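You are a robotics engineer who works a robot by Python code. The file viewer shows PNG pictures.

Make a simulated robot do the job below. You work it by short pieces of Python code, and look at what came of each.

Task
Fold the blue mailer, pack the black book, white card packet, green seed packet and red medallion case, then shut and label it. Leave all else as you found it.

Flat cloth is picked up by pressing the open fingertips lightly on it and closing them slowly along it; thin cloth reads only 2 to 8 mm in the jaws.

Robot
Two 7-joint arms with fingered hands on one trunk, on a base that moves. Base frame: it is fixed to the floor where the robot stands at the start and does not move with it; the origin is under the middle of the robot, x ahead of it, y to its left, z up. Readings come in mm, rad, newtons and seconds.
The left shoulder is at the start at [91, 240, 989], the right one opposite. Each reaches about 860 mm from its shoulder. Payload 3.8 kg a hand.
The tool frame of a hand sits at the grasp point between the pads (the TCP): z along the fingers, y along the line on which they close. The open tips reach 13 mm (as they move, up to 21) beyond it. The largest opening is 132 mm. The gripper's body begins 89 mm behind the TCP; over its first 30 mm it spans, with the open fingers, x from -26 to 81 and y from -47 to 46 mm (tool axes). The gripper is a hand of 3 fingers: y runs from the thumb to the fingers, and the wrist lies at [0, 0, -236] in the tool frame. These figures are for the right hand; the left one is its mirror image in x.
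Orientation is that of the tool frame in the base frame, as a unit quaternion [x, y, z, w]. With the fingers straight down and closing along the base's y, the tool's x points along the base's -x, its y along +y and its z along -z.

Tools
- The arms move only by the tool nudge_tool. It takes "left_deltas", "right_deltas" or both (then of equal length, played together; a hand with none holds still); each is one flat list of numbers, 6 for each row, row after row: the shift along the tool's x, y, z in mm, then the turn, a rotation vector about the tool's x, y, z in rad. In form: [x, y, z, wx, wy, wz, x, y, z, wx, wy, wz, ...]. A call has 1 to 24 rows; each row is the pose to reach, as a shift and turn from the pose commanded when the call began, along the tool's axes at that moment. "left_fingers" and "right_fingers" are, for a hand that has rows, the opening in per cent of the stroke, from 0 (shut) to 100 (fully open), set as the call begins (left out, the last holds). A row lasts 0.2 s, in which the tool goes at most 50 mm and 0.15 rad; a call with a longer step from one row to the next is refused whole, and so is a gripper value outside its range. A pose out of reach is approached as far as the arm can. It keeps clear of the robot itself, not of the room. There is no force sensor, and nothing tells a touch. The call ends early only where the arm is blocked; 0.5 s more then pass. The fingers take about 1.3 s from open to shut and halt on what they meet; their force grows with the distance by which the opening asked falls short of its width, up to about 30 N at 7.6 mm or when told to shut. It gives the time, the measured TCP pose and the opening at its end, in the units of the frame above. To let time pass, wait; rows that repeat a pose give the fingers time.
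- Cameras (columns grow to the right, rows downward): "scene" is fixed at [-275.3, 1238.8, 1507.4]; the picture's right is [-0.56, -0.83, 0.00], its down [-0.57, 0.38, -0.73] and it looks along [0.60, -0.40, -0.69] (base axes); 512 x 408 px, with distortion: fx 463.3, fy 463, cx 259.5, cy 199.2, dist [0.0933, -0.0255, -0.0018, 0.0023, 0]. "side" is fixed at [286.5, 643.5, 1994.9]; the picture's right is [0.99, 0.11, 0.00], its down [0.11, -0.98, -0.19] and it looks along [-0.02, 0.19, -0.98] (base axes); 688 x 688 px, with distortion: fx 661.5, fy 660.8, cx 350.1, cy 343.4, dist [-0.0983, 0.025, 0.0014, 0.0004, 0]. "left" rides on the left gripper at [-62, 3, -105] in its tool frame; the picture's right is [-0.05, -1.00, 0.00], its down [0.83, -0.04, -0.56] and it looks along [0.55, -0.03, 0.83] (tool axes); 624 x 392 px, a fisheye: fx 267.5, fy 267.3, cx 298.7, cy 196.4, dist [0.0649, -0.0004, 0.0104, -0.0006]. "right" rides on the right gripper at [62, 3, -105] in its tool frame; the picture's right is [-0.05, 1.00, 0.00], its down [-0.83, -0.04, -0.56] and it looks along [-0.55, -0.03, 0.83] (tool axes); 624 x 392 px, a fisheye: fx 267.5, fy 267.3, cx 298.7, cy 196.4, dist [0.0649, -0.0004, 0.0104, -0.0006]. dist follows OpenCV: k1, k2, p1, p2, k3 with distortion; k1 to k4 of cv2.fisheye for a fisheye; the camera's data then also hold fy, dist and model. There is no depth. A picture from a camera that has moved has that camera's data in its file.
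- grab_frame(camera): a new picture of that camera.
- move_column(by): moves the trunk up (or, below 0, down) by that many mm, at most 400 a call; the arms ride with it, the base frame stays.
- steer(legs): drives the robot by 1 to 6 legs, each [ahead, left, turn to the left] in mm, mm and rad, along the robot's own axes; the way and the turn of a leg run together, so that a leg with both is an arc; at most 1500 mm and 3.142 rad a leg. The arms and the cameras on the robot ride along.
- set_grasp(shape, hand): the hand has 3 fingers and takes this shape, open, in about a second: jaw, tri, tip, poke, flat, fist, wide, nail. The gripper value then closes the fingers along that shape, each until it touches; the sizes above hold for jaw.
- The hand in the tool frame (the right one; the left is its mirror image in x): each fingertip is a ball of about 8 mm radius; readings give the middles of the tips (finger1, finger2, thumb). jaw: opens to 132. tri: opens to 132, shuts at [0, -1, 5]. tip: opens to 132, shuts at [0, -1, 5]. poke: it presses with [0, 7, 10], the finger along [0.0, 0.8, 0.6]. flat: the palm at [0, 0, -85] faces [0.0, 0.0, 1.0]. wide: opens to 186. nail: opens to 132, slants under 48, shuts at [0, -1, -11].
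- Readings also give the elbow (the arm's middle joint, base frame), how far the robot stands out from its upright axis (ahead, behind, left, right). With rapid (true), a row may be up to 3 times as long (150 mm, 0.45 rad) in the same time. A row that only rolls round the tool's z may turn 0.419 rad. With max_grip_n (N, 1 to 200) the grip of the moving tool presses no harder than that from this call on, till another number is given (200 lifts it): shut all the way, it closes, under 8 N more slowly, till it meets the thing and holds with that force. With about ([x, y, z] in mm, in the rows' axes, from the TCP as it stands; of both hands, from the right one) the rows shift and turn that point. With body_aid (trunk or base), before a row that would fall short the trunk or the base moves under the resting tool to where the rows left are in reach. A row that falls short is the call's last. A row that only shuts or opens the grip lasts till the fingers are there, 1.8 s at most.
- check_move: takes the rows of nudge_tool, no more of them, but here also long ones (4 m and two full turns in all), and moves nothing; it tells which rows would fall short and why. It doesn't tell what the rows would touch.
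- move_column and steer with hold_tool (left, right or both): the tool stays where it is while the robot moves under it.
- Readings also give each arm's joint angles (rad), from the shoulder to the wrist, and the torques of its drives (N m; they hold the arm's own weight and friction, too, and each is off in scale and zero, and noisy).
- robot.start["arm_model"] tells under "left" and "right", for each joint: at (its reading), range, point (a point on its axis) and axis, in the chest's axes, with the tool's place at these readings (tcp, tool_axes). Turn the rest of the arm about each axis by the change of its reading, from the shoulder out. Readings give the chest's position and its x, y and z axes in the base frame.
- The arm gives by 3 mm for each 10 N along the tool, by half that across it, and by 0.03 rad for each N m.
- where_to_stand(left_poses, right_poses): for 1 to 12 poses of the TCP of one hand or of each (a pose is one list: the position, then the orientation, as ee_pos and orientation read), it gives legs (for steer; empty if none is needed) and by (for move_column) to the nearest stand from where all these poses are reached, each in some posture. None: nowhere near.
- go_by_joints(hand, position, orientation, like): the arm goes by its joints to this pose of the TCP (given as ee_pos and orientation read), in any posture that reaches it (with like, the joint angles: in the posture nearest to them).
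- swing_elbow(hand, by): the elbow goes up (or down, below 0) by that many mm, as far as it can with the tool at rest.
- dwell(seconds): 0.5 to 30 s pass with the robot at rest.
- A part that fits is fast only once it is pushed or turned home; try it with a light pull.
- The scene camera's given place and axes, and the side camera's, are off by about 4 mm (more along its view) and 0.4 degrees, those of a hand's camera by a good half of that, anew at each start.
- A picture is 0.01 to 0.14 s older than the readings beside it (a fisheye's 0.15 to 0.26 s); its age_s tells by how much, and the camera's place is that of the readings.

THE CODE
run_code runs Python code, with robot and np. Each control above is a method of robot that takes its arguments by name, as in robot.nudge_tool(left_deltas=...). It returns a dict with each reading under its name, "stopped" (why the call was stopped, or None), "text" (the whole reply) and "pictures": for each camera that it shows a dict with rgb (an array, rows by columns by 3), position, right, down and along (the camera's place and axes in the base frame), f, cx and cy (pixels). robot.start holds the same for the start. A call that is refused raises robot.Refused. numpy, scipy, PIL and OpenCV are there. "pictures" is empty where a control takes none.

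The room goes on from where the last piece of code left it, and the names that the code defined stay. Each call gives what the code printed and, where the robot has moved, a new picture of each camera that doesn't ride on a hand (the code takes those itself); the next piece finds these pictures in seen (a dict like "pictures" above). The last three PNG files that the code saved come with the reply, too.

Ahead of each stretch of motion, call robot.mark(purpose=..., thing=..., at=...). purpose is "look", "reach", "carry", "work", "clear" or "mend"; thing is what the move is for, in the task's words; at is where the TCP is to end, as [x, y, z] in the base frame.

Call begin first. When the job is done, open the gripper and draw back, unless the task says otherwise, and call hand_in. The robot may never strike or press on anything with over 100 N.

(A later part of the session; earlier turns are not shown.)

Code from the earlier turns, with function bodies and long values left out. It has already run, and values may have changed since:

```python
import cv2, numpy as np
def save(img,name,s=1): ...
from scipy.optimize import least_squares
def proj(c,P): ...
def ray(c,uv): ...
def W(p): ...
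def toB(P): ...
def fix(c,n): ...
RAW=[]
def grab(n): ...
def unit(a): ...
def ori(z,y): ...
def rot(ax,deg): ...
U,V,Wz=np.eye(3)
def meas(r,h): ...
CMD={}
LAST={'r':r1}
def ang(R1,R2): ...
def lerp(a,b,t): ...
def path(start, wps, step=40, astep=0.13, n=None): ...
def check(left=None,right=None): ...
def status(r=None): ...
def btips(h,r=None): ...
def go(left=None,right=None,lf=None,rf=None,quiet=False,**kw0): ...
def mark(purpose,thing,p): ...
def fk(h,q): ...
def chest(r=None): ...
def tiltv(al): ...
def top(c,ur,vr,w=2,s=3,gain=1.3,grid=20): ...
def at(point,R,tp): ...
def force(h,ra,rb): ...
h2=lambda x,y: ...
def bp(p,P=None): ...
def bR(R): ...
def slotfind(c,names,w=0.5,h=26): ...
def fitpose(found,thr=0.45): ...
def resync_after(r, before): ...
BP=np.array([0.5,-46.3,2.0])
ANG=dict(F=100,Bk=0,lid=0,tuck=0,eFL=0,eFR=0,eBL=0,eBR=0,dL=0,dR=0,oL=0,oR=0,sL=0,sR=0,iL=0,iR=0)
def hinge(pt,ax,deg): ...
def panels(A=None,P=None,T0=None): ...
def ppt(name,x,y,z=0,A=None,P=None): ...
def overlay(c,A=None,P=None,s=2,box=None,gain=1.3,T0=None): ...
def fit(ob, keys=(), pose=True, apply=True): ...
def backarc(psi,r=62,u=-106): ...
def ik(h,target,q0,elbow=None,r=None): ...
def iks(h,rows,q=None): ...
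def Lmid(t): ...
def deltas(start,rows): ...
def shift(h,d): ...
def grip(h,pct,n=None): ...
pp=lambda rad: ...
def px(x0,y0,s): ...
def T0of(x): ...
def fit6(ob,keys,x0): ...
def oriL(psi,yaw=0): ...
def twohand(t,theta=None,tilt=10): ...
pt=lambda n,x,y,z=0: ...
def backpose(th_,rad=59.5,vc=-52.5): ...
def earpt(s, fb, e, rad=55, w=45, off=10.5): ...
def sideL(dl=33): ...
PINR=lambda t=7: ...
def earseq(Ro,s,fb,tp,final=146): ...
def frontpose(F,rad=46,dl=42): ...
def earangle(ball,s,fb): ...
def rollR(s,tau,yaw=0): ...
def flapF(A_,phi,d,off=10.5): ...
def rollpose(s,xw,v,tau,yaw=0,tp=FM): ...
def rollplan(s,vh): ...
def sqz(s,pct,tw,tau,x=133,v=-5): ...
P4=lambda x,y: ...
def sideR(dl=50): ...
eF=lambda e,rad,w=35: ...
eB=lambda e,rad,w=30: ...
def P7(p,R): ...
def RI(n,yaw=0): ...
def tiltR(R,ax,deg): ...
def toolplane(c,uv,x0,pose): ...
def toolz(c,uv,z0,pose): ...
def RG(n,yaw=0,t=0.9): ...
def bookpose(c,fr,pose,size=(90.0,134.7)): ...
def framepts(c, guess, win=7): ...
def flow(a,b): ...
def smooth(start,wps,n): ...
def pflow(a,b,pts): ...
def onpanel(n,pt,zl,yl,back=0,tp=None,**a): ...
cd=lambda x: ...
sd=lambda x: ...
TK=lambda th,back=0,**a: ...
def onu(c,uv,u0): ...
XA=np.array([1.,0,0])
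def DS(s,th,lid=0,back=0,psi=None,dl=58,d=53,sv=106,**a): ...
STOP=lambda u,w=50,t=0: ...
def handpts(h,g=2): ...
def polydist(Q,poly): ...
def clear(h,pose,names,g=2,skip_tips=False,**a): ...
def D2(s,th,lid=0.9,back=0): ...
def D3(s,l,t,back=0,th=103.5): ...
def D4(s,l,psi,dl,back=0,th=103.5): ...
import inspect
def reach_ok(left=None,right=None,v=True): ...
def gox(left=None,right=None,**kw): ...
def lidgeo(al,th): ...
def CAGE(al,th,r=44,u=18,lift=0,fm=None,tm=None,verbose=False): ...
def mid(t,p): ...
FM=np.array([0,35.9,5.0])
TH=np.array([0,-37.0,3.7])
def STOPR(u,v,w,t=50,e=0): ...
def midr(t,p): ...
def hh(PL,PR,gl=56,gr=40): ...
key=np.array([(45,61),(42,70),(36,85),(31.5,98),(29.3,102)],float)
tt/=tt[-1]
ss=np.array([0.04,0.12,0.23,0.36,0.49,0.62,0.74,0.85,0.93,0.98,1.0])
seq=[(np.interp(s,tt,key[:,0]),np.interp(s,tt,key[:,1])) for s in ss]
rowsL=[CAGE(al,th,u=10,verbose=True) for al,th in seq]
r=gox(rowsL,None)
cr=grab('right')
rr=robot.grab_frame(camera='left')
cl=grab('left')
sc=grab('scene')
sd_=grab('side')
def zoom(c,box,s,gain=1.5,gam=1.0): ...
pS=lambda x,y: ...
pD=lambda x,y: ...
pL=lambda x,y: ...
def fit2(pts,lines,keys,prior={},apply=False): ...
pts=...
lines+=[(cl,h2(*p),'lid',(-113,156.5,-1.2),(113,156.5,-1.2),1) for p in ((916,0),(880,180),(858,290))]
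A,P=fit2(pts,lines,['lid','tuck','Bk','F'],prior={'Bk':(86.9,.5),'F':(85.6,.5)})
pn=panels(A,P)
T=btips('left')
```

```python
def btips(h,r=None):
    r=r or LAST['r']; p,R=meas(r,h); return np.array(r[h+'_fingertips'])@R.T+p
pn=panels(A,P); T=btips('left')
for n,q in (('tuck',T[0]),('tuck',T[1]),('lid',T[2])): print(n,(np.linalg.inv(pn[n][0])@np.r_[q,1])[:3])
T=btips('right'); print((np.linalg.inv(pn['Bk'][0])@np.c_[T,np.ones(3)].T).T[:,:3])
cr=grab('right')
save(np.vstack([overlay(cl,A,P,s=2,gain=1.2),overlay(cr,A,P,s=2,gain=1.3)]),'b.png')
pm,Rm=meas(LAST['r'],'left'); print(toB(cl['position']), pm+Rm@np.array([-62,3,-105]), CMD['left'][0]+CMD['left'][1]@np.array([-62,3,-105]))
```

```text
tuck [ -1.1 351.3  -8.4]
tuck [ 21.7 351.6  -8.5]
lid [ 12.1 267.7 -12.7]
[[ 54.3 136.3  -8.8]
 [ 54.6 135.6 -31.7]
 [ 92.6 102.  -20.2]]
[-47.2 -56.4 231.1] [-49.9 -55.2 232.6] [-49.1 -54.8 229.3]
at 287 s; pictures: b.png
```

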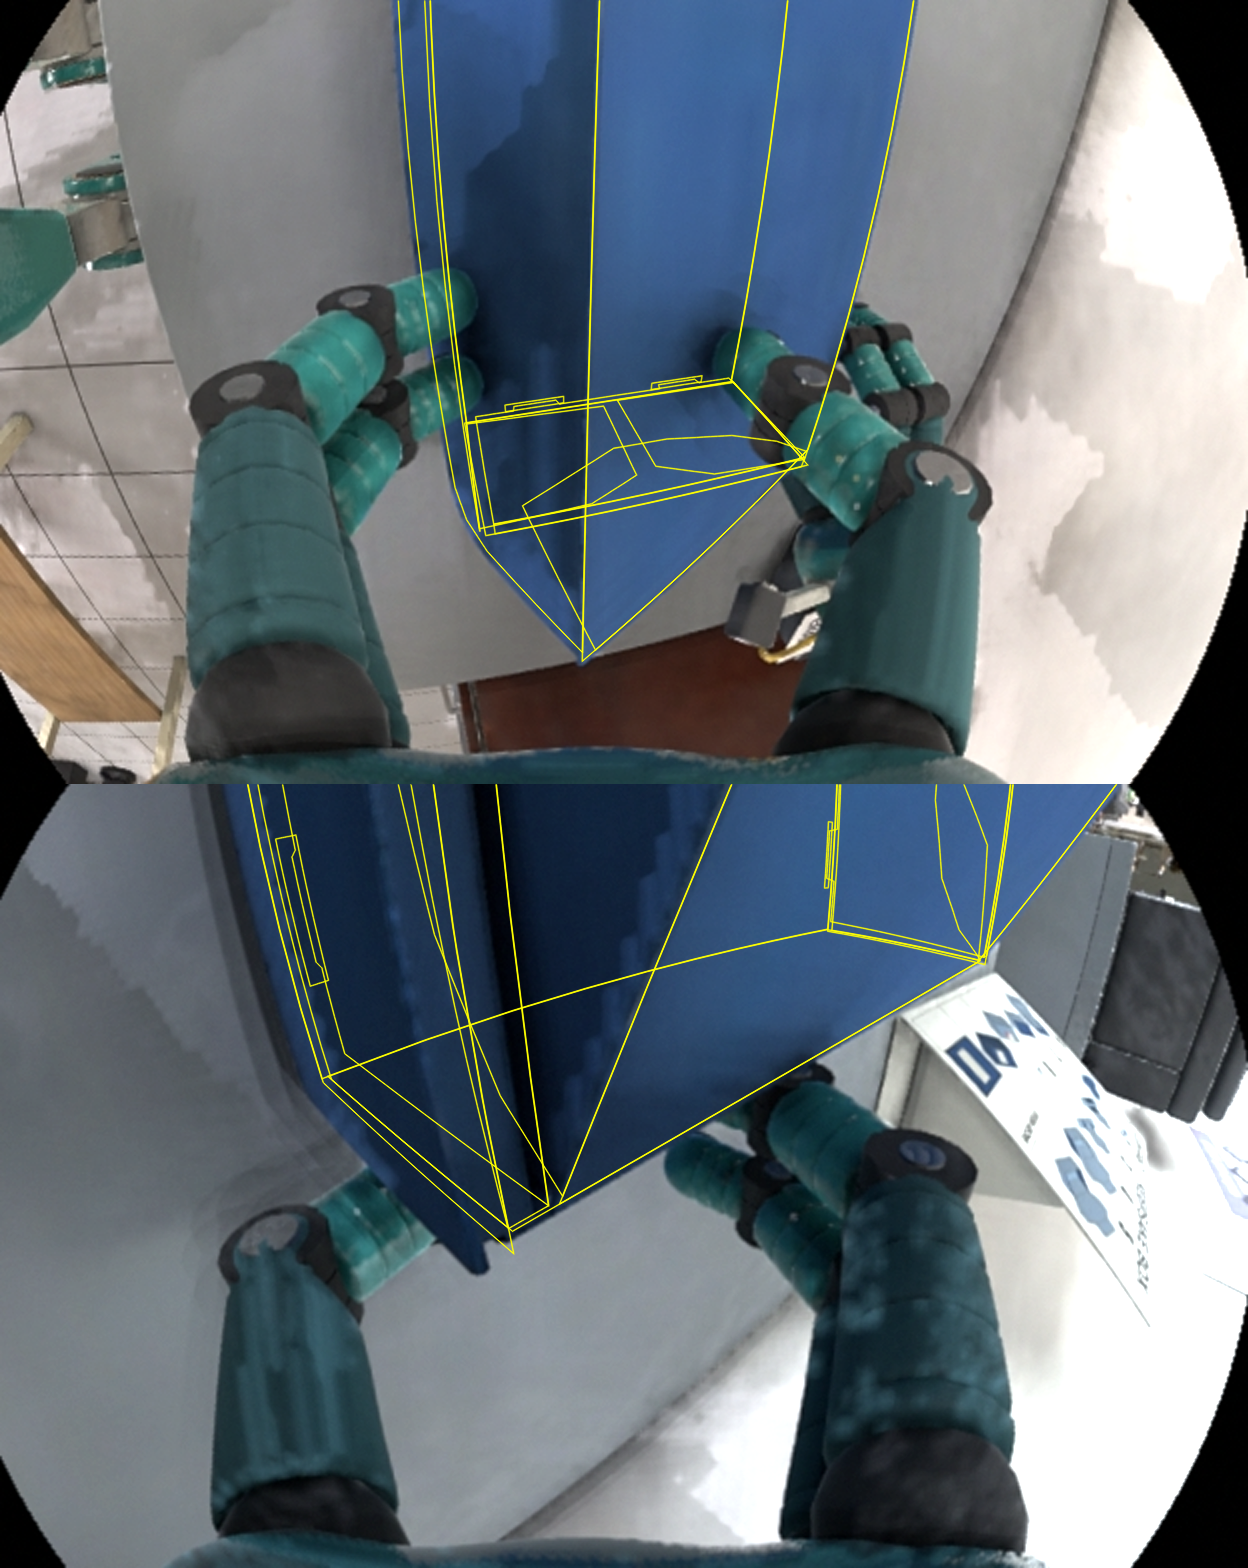

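```python
ANG.update(A); BP[:]=P
print(CMD['left'][0],CMD['left'][1][:,2])
Pt=CAGE(28.6,106,r=42,u=11,verbose=True); print(Pt[0])
rowsL=smooth(CMD['left'],[Pt],4)
print([np.round(p[0],1) for p in rowsL])
mark('work','tuck flap of the blue mailer',rowsL[-1][0])
r=gox(rowsL,None)
ANG.update(lid=180-ANG['Bk']-28.6,tuck=106)
sc=grab('scene'); sd_=grab('side'); cl=grab('left'); cr=grab('right')
save(zoom(sc,(262,90,382,190),10,2.2,0.8),'a.png')
save(np.hstack([zoom(cl,(170,0,330,340),4,1.8,0.9),overlay(cl,s=4,box=(170,0,330,340),gain=1.5)]),'b.png')
save(zoom(sd_,(350,420,520,620),6,2.0,0.8),'c.png')
```

```text
[ 11.5 -17.9 130.1] [-0.   0.3 -1. ]
28.6 106 s 101 Pf [ 11.  -75.7 113.2] Pt [ 11.   -6.  134.6] tip [ 11.  -73.3  81.9] z [ 0.   0.3 -1. ]
[ 10.1 -11.4 127.9]
[array([ 11.3, -16.7, 129.7]), array([ 10.8, -14.6, 129. ]), array([ 10.4, -12.6, 128.3]), array([ 10.1, -11.4, 127.9])]
left p [ 10.4 -13.7 128.9] err [ 0.2 -2.2  1. ] aerr [-0.3 -0.3 -0.2] g 56.0 q 1.54 0.47 -1.27 1.71 -1.95 1.57 1.60 elb [-284. -116.  360.]
right p [ 66.8 132.3  43.3] err [ 0.9 -0.1  3.3] aerr [0.1 0.1 0.1] g 34.0 q 1.60 0.56 -2.18 0.73 0.08 1.01 1.30 elb [ 270. -120.  364.]
at 289 s; pictures: scene, side, a.png, b.png, c.png
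```

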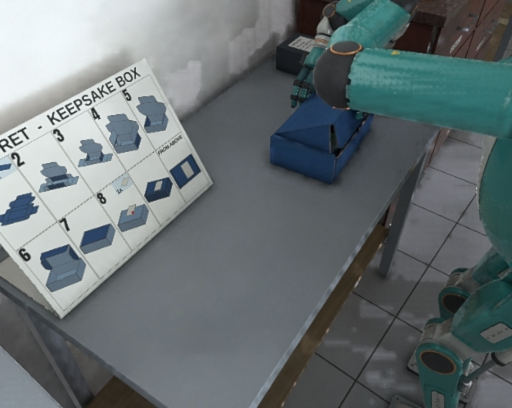

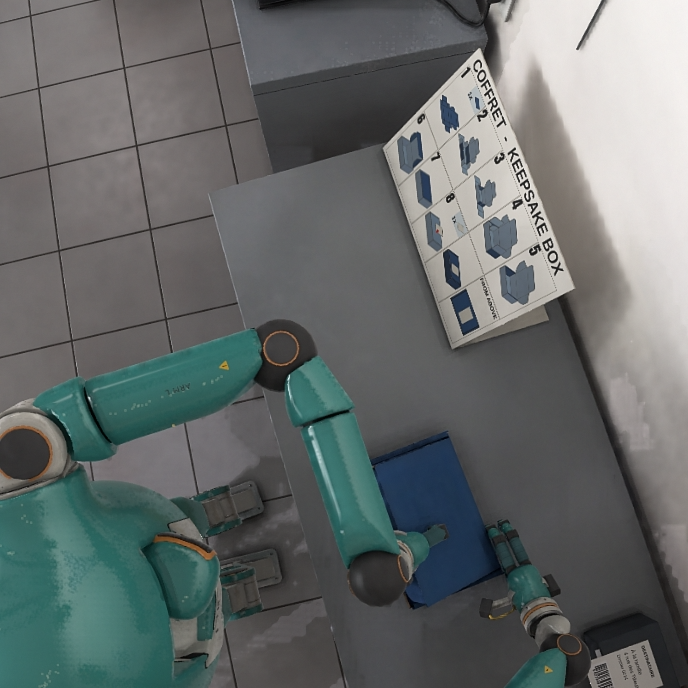

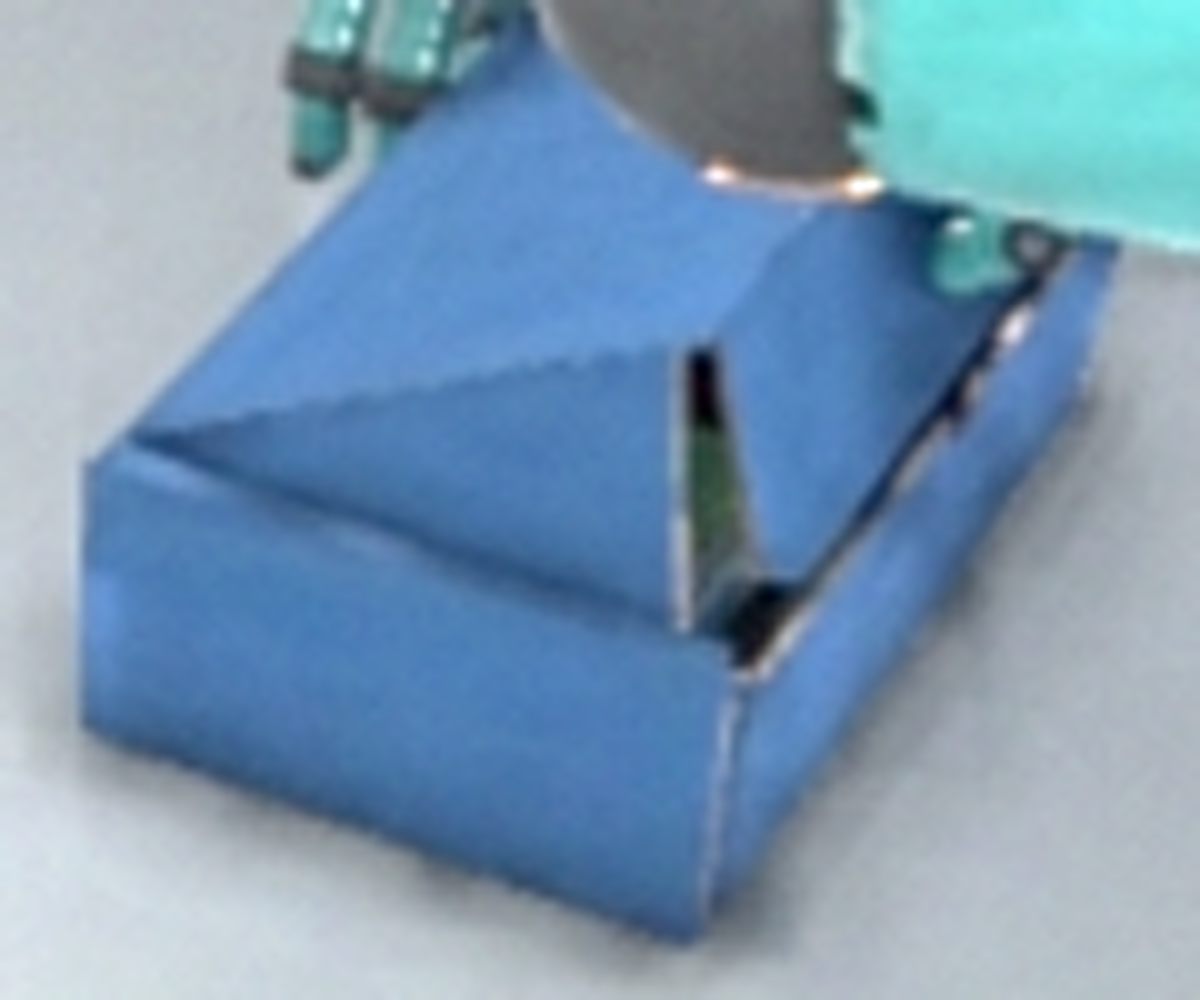

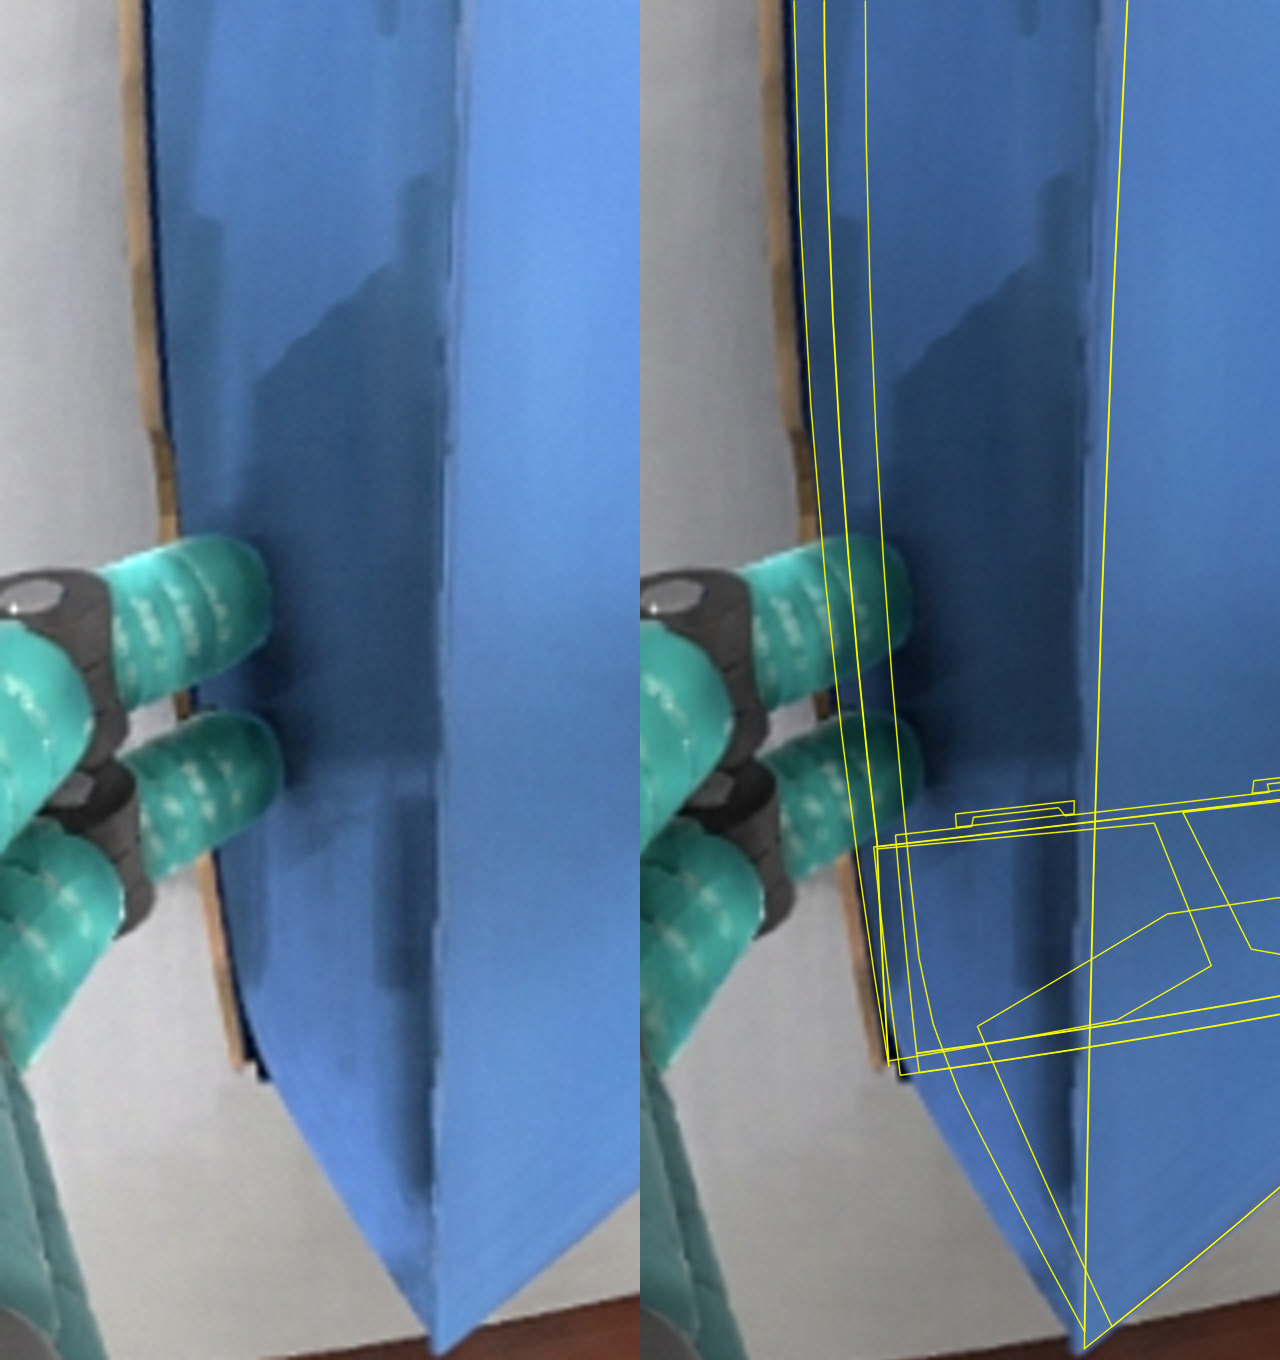

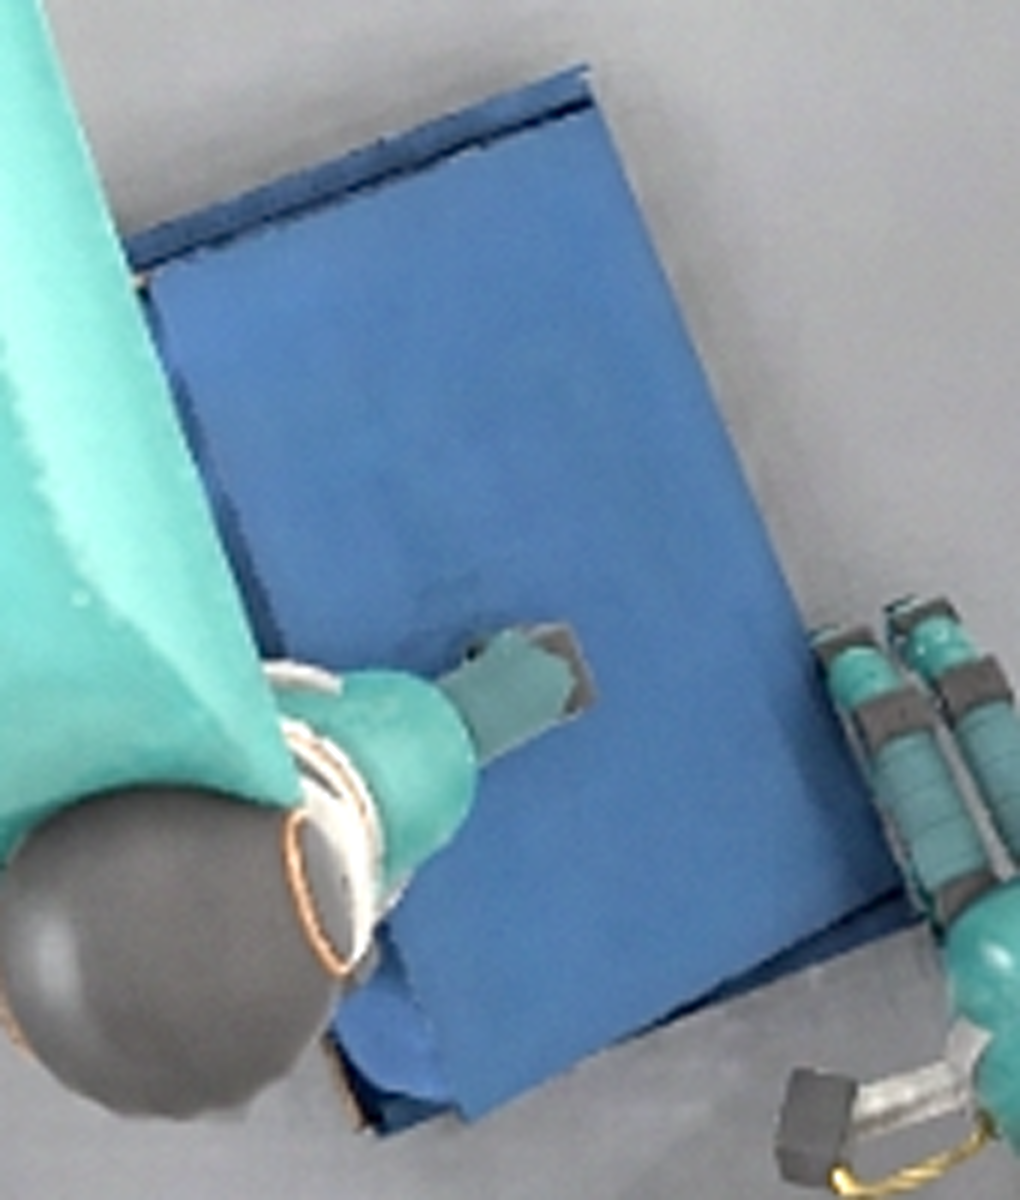

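```python
def PRESS(al,s=101,wf=93,u=11):
    A,TL,TT=lidgeo(al,90); Pt=(TL@[u,157+s,-9.2,1])[:3]; L=np.linalg.norm(FM-TH)
    dw=wf-Pt[2]; Pf=Pt+np.array([0,-np.sqrt(L*L-dw*dw),dw])
    y=unit(Pf-Pt); R=ori(np.cross(U,y),y); d=FM-TH; R=R@rot(XA,-np.degrees(np.arctan2(d[2],d[1])))
    return bp(Pf-R@FM),bR(R)
rowsL=[CAGE(al,th,r=42,u=11,verbose=True) for al,th in ((27.6,107),(25.8,107.3),(23.6,107),(21.4,106.5))]
rowsL+=[PRESS(al,wf=wf) for al,wf in ((19,92),(16.3,92),(13.6,92),(11.5,92),(10.5,92))]
prev=CMD['left']
for Pq in rowsL:
    print(np.round(Pq[0],1),round(ang(Pq[1],prev[1]),3),clear('left',Pq,['F'],g=56)); prev=Pq
mark('work','lid of the blue mailer',rowsL[-1][0])
r0=LAST['r']
r=gox(rowsL,None)
ANG.update(lid=180-ANG['Bk']-10.5,tuck=95)
sc=grab('scene'); sd_=grab('side'); cl=grab('left'); cr=grab('right')
print(r['left_fingertips'],force('left',r0,r))
save(zoom(sc,(262,90,382,190),8,2.2,0.8),'a.png')
save(np.vstack([overlay(cl,s=2,gain=1.2),overlay(cr,s=2,gain=1.3)]),'b.png')
```

```text
27.6 107 s 100 Pf [ 11.  -75.6 110.2] Pt [ 11.   -6.2 132.7] tip [ 11.  -72.1  79. ] z [ 0.   0.3 -1. ]
25.8 107.3 s 100 Pf [ 11.  -76.3 105.3] Pt [ 11.   -7.7 129.9] tip [ 11.  -71.7  74.3] z [ 0.   0.3 -0.9]
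23.6 107 s 100 Pf [ 11.  -77.5  99.4] Pt [ 11.   -9.8 126.7] tip [ 11.  -71.8  68.5] z [ 0.   0.4 -0.9]
21.4 106.5 s 101 Pf [ 11.  -78.5  93.5] Pt [ 11.  -12.  123.4] tip [ 11.  -71.9  62.8] z [ 0.   0.4 -0.9]
[ 10.1 -11.6 125.5] 0.016 {'F': (23, [-12, 36, 5]), 'table': 104}
[ 10.2 -12.8 121.5] 0.031 {'F': (18, [12, 36, 5]), 'table': 99}
[ 10.3 -14.6 116.9] 0.039 {'F': (12, [12, 36, 5]), 'table': 93}
[ 10.4 -16.4 112.2] 0.039 {'F': (6, [12, 36, 5]), 'table': 87}
[ 10.5 -18.7 109.6] 0.034 {'F': (5, [12, 36, 5]), 'table': 86}
[ 10.7 -21.1 107.6] 0.064 {'F': (5, [12, 36, 5]), 'table': 86}
[ 10.8 -23.1 105.4] 0.064 {'F': (6, [12, 36, 5]), 'table': 86}
[ 10.9 -24.5 103.7] 0.05 {'F': (7, [12, 36, 5]), 'table': 86}
[ 10.9 -25.1 102.9] 0.024 {'F': (7, [12, 36, 5]), 'table': 86}
left p [ 11.5 -22.7 103.8] err [0.6 2.3 0.9] aerr [ 0.5 -0.2 -0.2] g 54.8 q 1.50 0.45 -1.26 1.66 -1.90 1.55 1.55 elb [-281. -117.  342.]
right p [ 66.8 131.7  42.3] err [ 0.8 -0.7  2.3] aerr [0.1 0.1 0.1] g 34.0 q 1.60 0.56 -2.18 0.73 0.07 1.01 1.29 elb [ 270. -120.  364.]
[[-12.1, 34.3, 5.3], [12.1, 34.6, 5.2], [-0.1, -37.0, 3.7]] [ 0.5  7.1 -0.5]
at 291 s; pictures: scene, side, a.png, b.png
```

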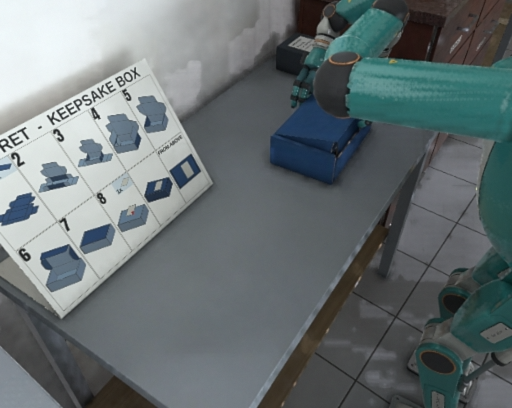

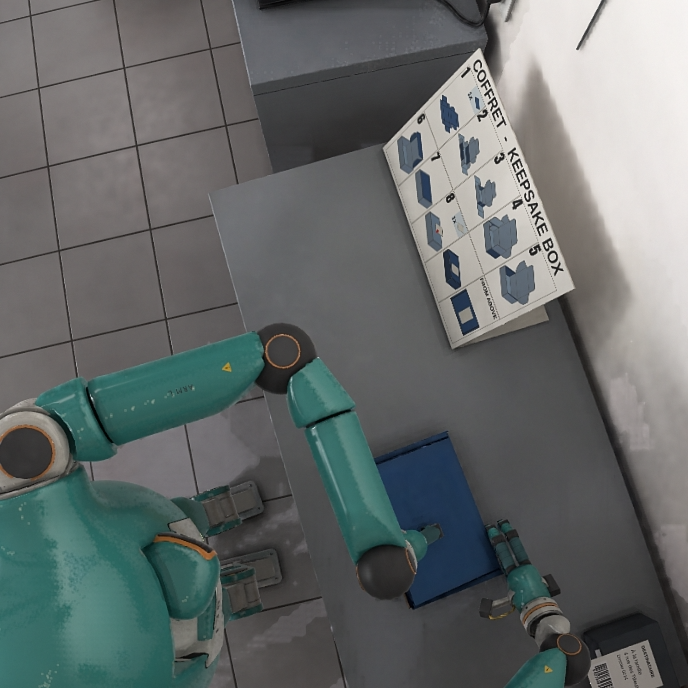

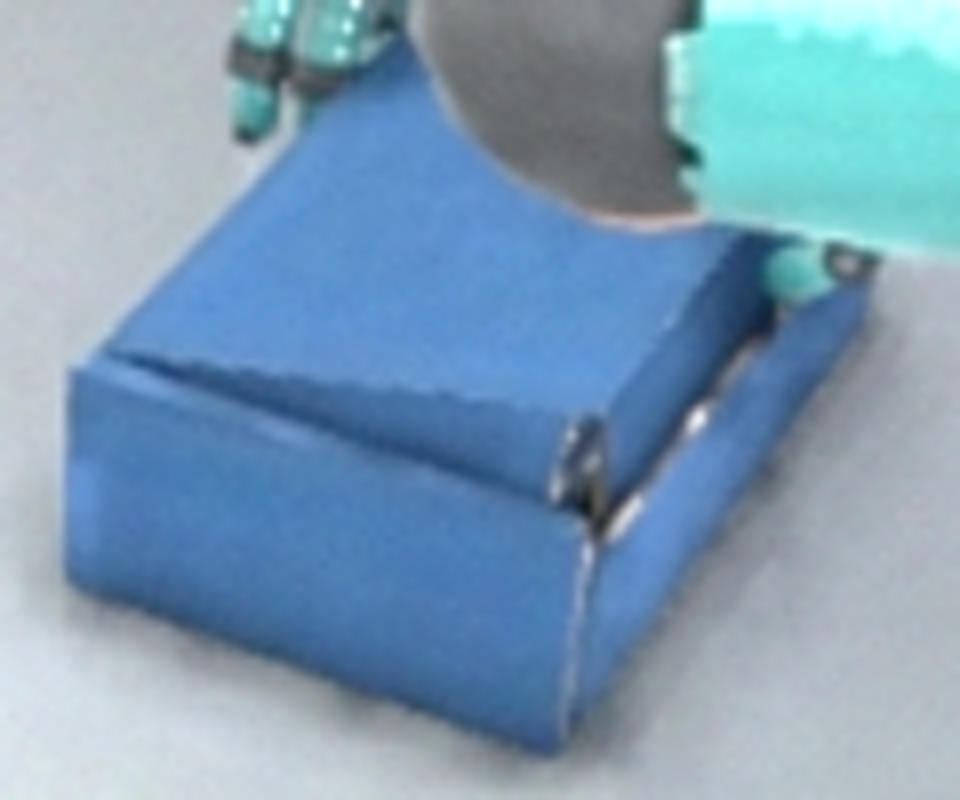

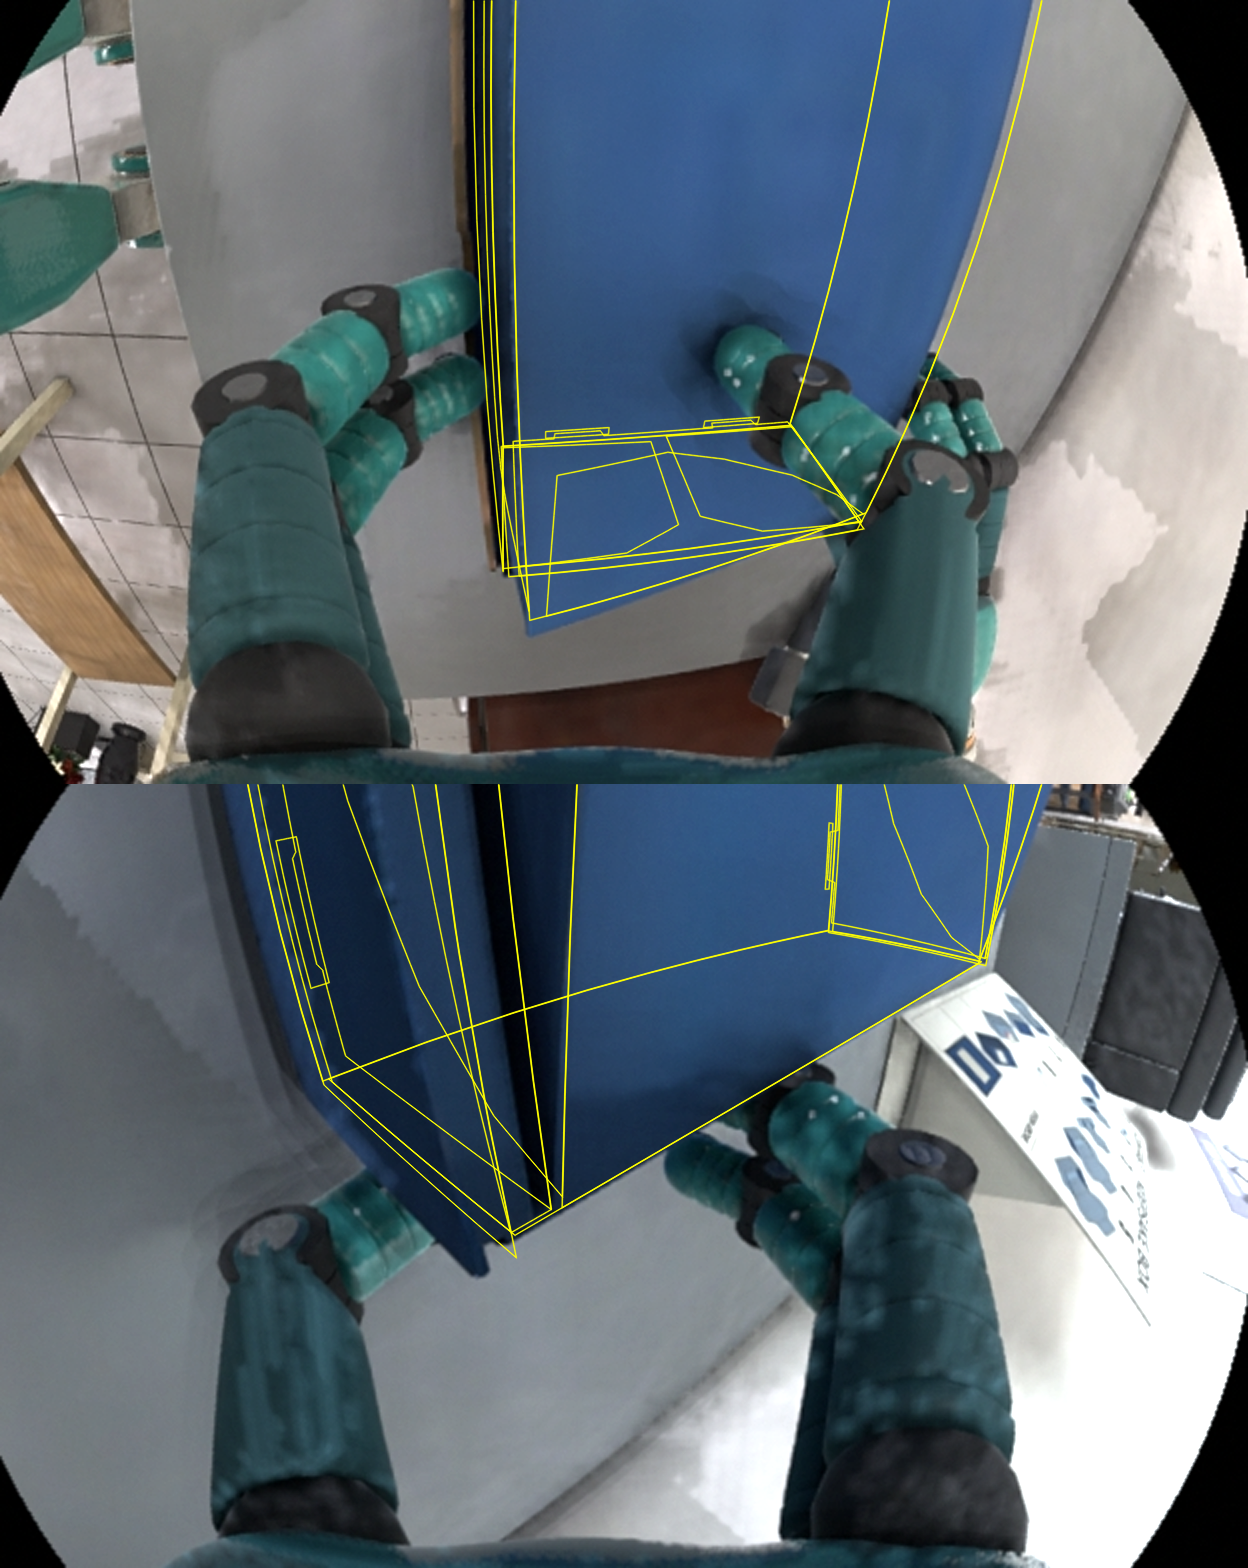

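```python
rowsL=[PRESS(al,wf=wf) for al,wf in ((9,92),(6.5,92),(4,92),(1.8,92),(0,92),(-1,92))]
prev=CMD['left']
for Pq in rowsL:
    print(np.round(Pq[0],1),round(ang(Pq[1],prev[1]),3),clear('left',Pq,['F'],g=56)); prev=Pq
mark('work','lid of the blue mailer',rowsL[-1][0])
r0=LAST['r']
r=gox(rowsL,None)
ANG.update(lid=180-ANG['Bk']+0.5,tuck=90)
sc=grab('scene'); sd_=grab('side'); cl=grab('left'); cr=grab('right')
print(r['left_fingertips'],force('left',r0,r)); print(btips('left'))
save(zoom(sc,(262,90,382,190),8,2.2,0.8),'a.png')
save(np.vstack([overlay(cl,s=2,gain=1.2),overlay(cr,s=2,gain=1.3)]),'b.png')
save(np.vstack([zoom(cl,(0,0,624,392),2,1.2),zoom(cr,(0,0,624,392),2,1.4)]),'c.png')
```

```text
[ 11.  -25.8 101.7] 0.036 {'F': (8, [12, 36, 5]), 'table': 86}
[ 11.  -26.8  99.6] 0.06 {'F': (9, [12, 36, 5]), 'table': 86}
[ 11.1 -27.5  97.5] 0.06 {'F': (9, [12, 36, 5]), 'table': 86}
[ 11.1 -27.8  95.6] 0.053 {'F': (10, [-12, 36, 5]), 'table': 83}
[ 11.1 -27.9  94. ] 0.043 {'F': (10, [12, 36, 5]), 'table': 80}
[ 11.1 -27.8  93.1] 0.024 {'F': (10, [12, 36, 5]), 'table': 78}
left p [ 10.3 -28.8  95.1] err [-0.8 -1.   2. ] aerr [ 0.2 -0.5 -0.5] g 53.8 q 1.47 0.40 -1.20 1.41 -1.67 1.60 1.33 elb [-270. -116.  333.]
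right p [ 66.7 131.9  42.6] err [ 0.7 -0.5  2.6] aerr [0.2 0.1 0. ] g 32.9 q 1.60 0.56 -2.18 0.73 0.07 1.00 1.29 elb [ 273. -117.  362.]
[[-12.1, 34.3, 5.3], [12.1, 34.6, 5.2], [0.6, -36.9, 4.2]] [ 0.7  0.4 -1.5]
[[  0.1 -64.1  93.3]
 [ 24.2 -63.1  93.7]
 [  9.1   7.4  87.1]]
at 292 s; pictures: scene, side, a.png, b.png, c.png
```

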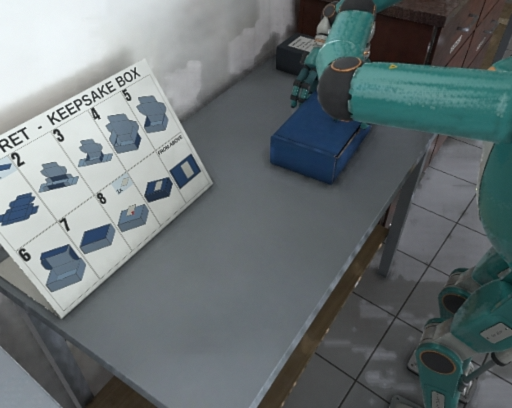

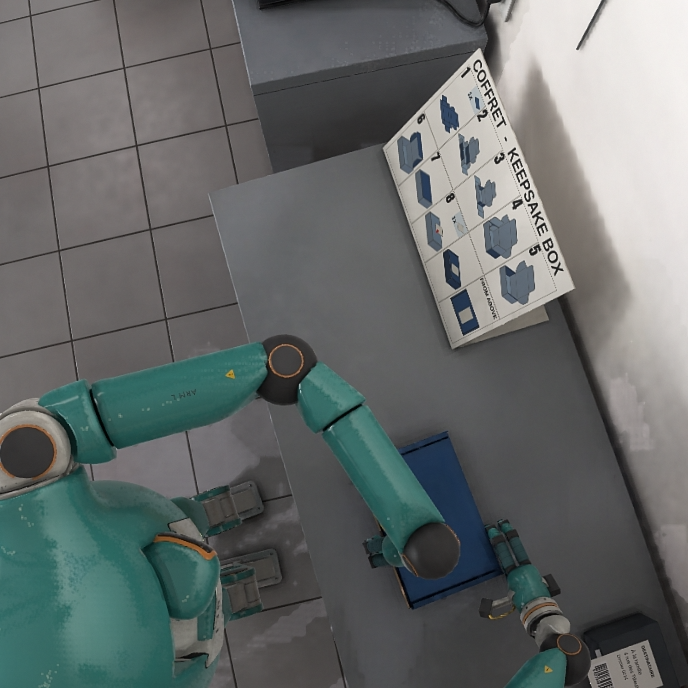

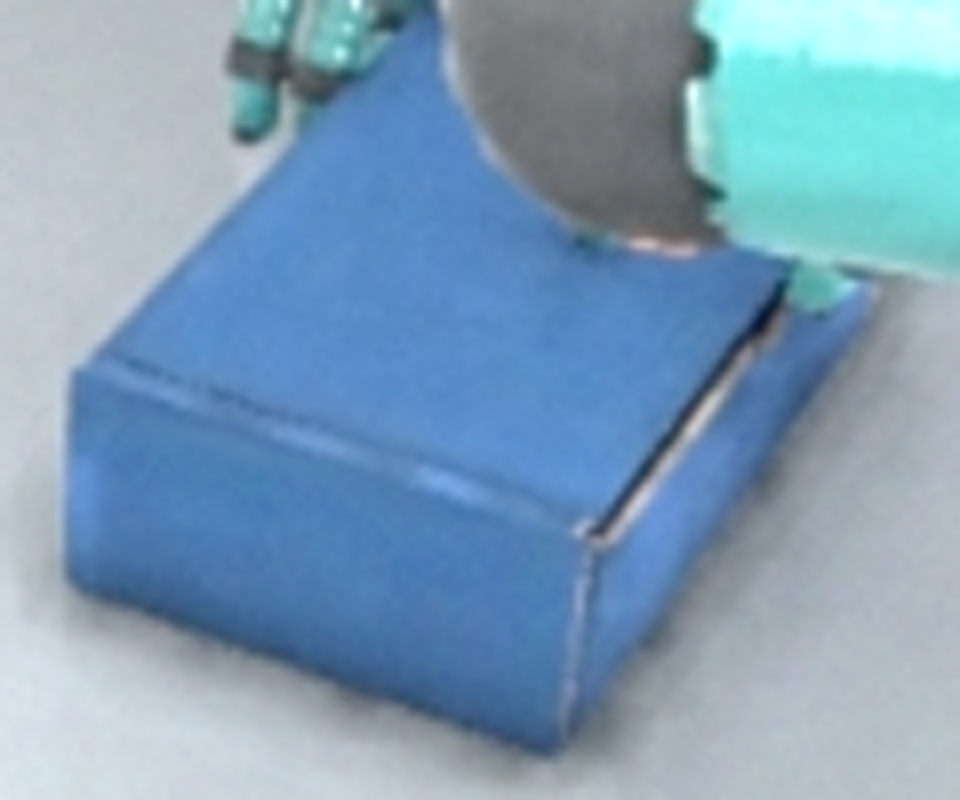

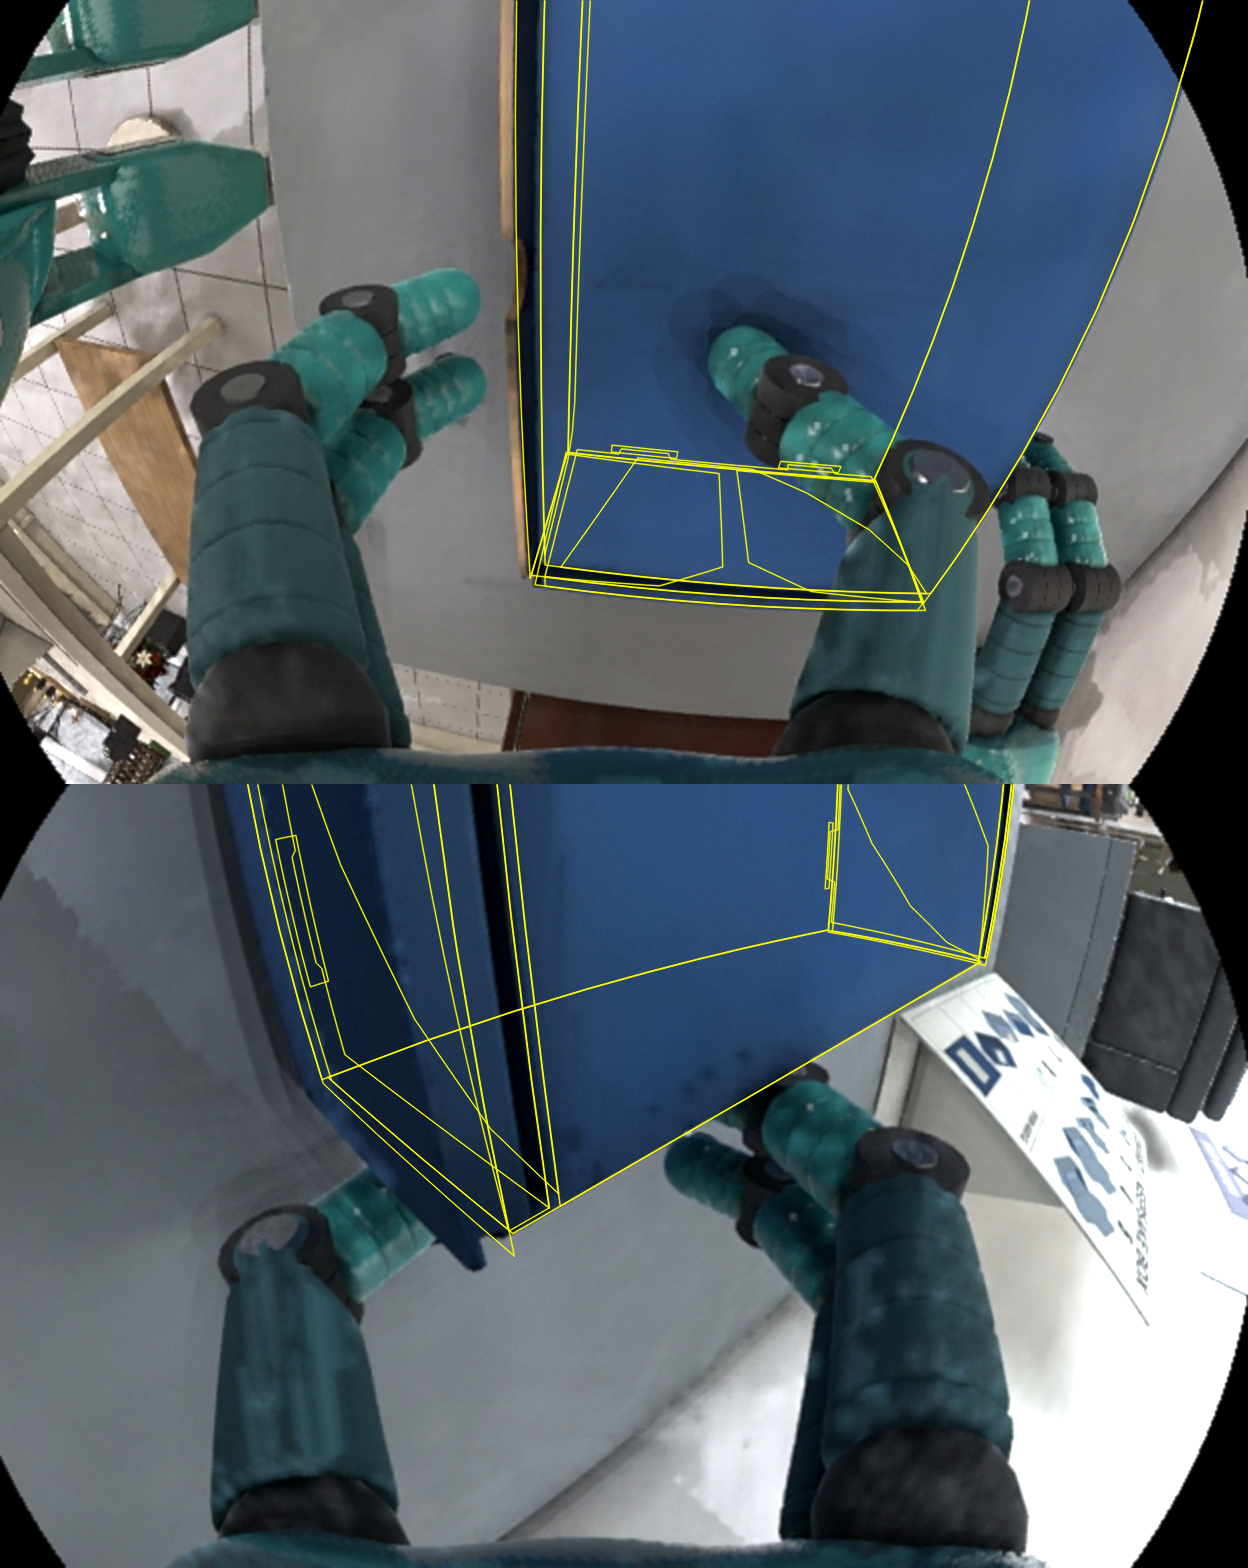

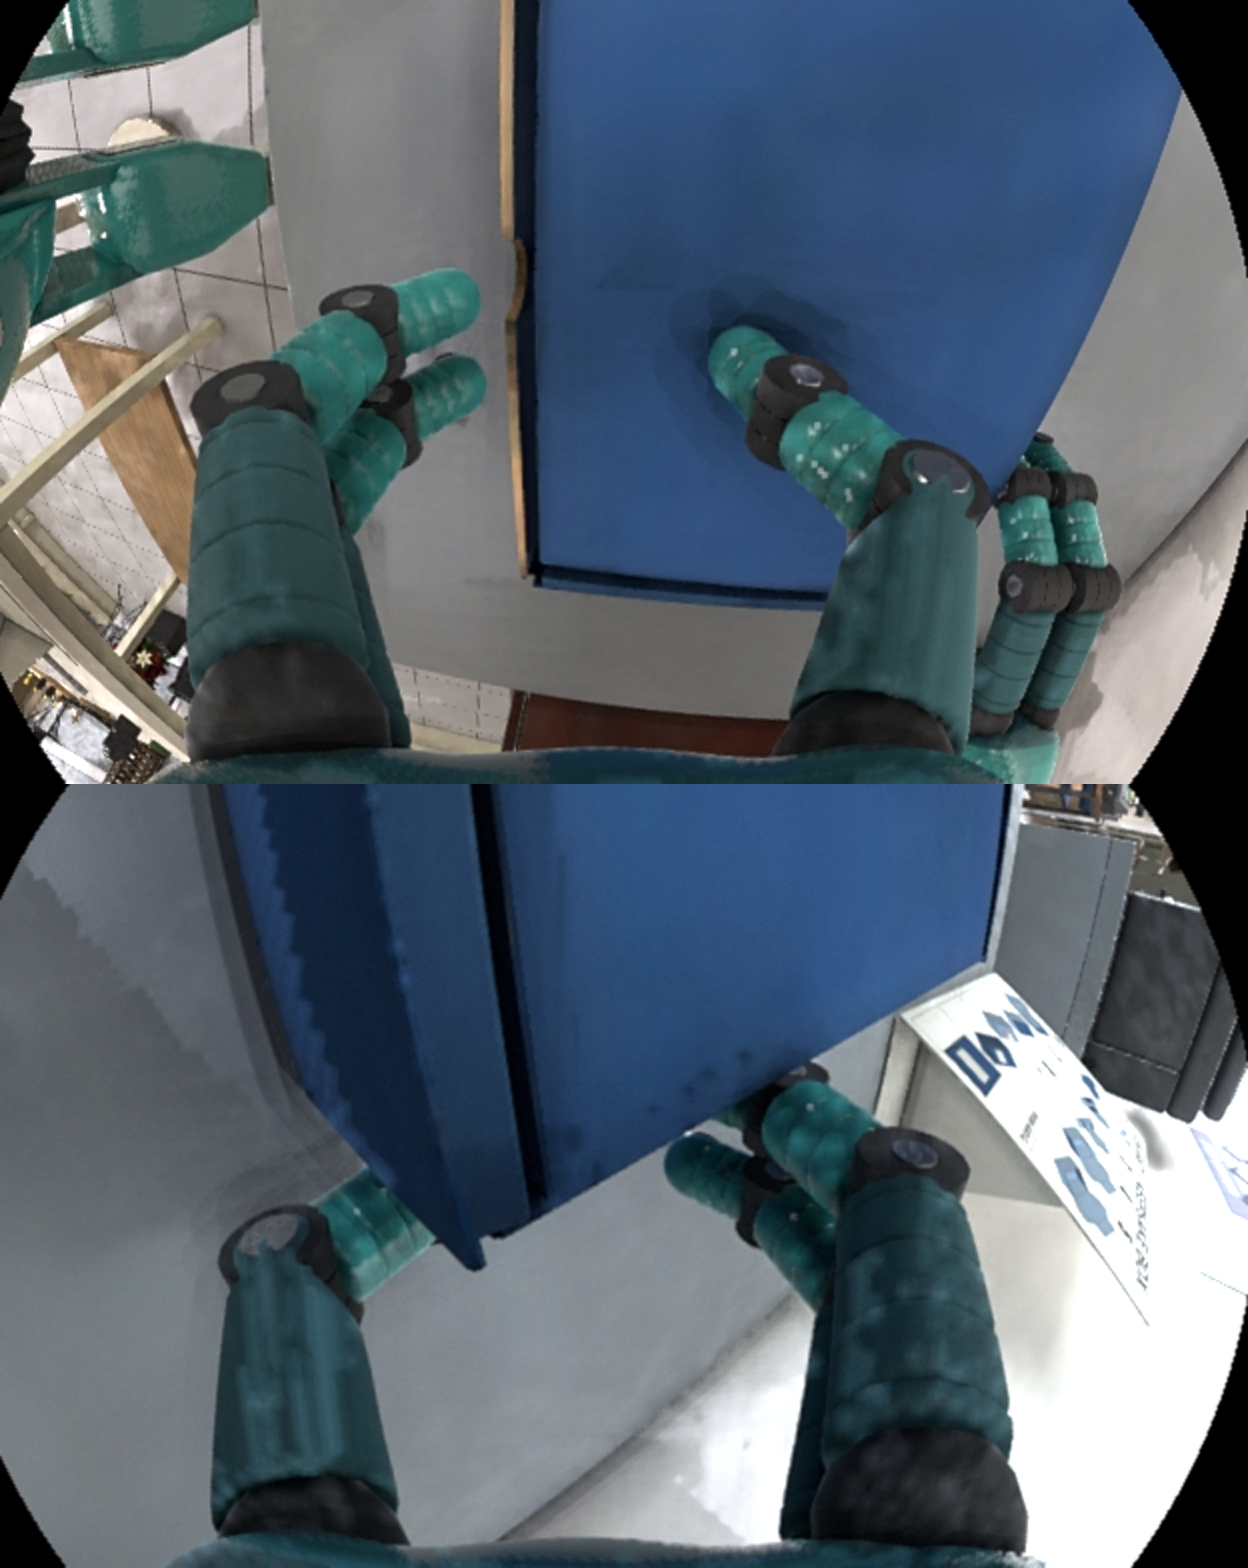

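```python
idx=[(i,n) for i,(n,c) in enumerate(RAW)][-40:]; print(idx)
def rawc(i): n,c=RAW[i]; return fix(c,n)
iS=[i for i,n in idx if n=='scene']; iD=[i for i,n in idx if n=='side']; iR=[i for i,n in idx if n=='right']
# frames with the lid at 48 deg (label not hidden)
N=len(RAW)
print(iS,iD,iR)
ims=[zoom(rawc(i),(268,25,348,85),5,1.3) for i in iS]
save(np.vstack([np.hstack(ims[:4]),np.hstack(ims[4:8])]),'a.png')
```

```text
[(204, 'side'), (205, 'left'), (206, 'right'), (207, 'side'), (208, 'scene'), (209, 'side'), (210, 'left'), (211, 'right'), (212, 'scene'), (213, 'side'), (214, 'left'), (215, 'right'), (216, 'scene'), (217, 'side'), (218, 'left'), (219, 'right'), (220, 'scene'), (221, 'side'), (222, 'left'), (223, 'right'), (224, 'scene'), (225, 'side'), (226, 'left'), (227, 'right'), (228, 'left'), (229, 'scene'), (230, 'side'), (231, 'right'), (232, 'scene'), (233, 'side'), (234, 'left'), (235, 'right'), (236, 'scene'), (237, 'side'), (238, 'left'), (239, 'right'), (240, 'scene'), (241, 'side'), (242, 'left'), (243, 'right')]
[208, 212, 216, 220, 224, 229, 232, 236, 240] [204, 207, 209, 213, 217, 221, 225, 230, 233, 237, 241] [206, 211, 215, 219, 223, 227, 231, 235, 239, 243]
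at 292 s; pictures: a.png
```

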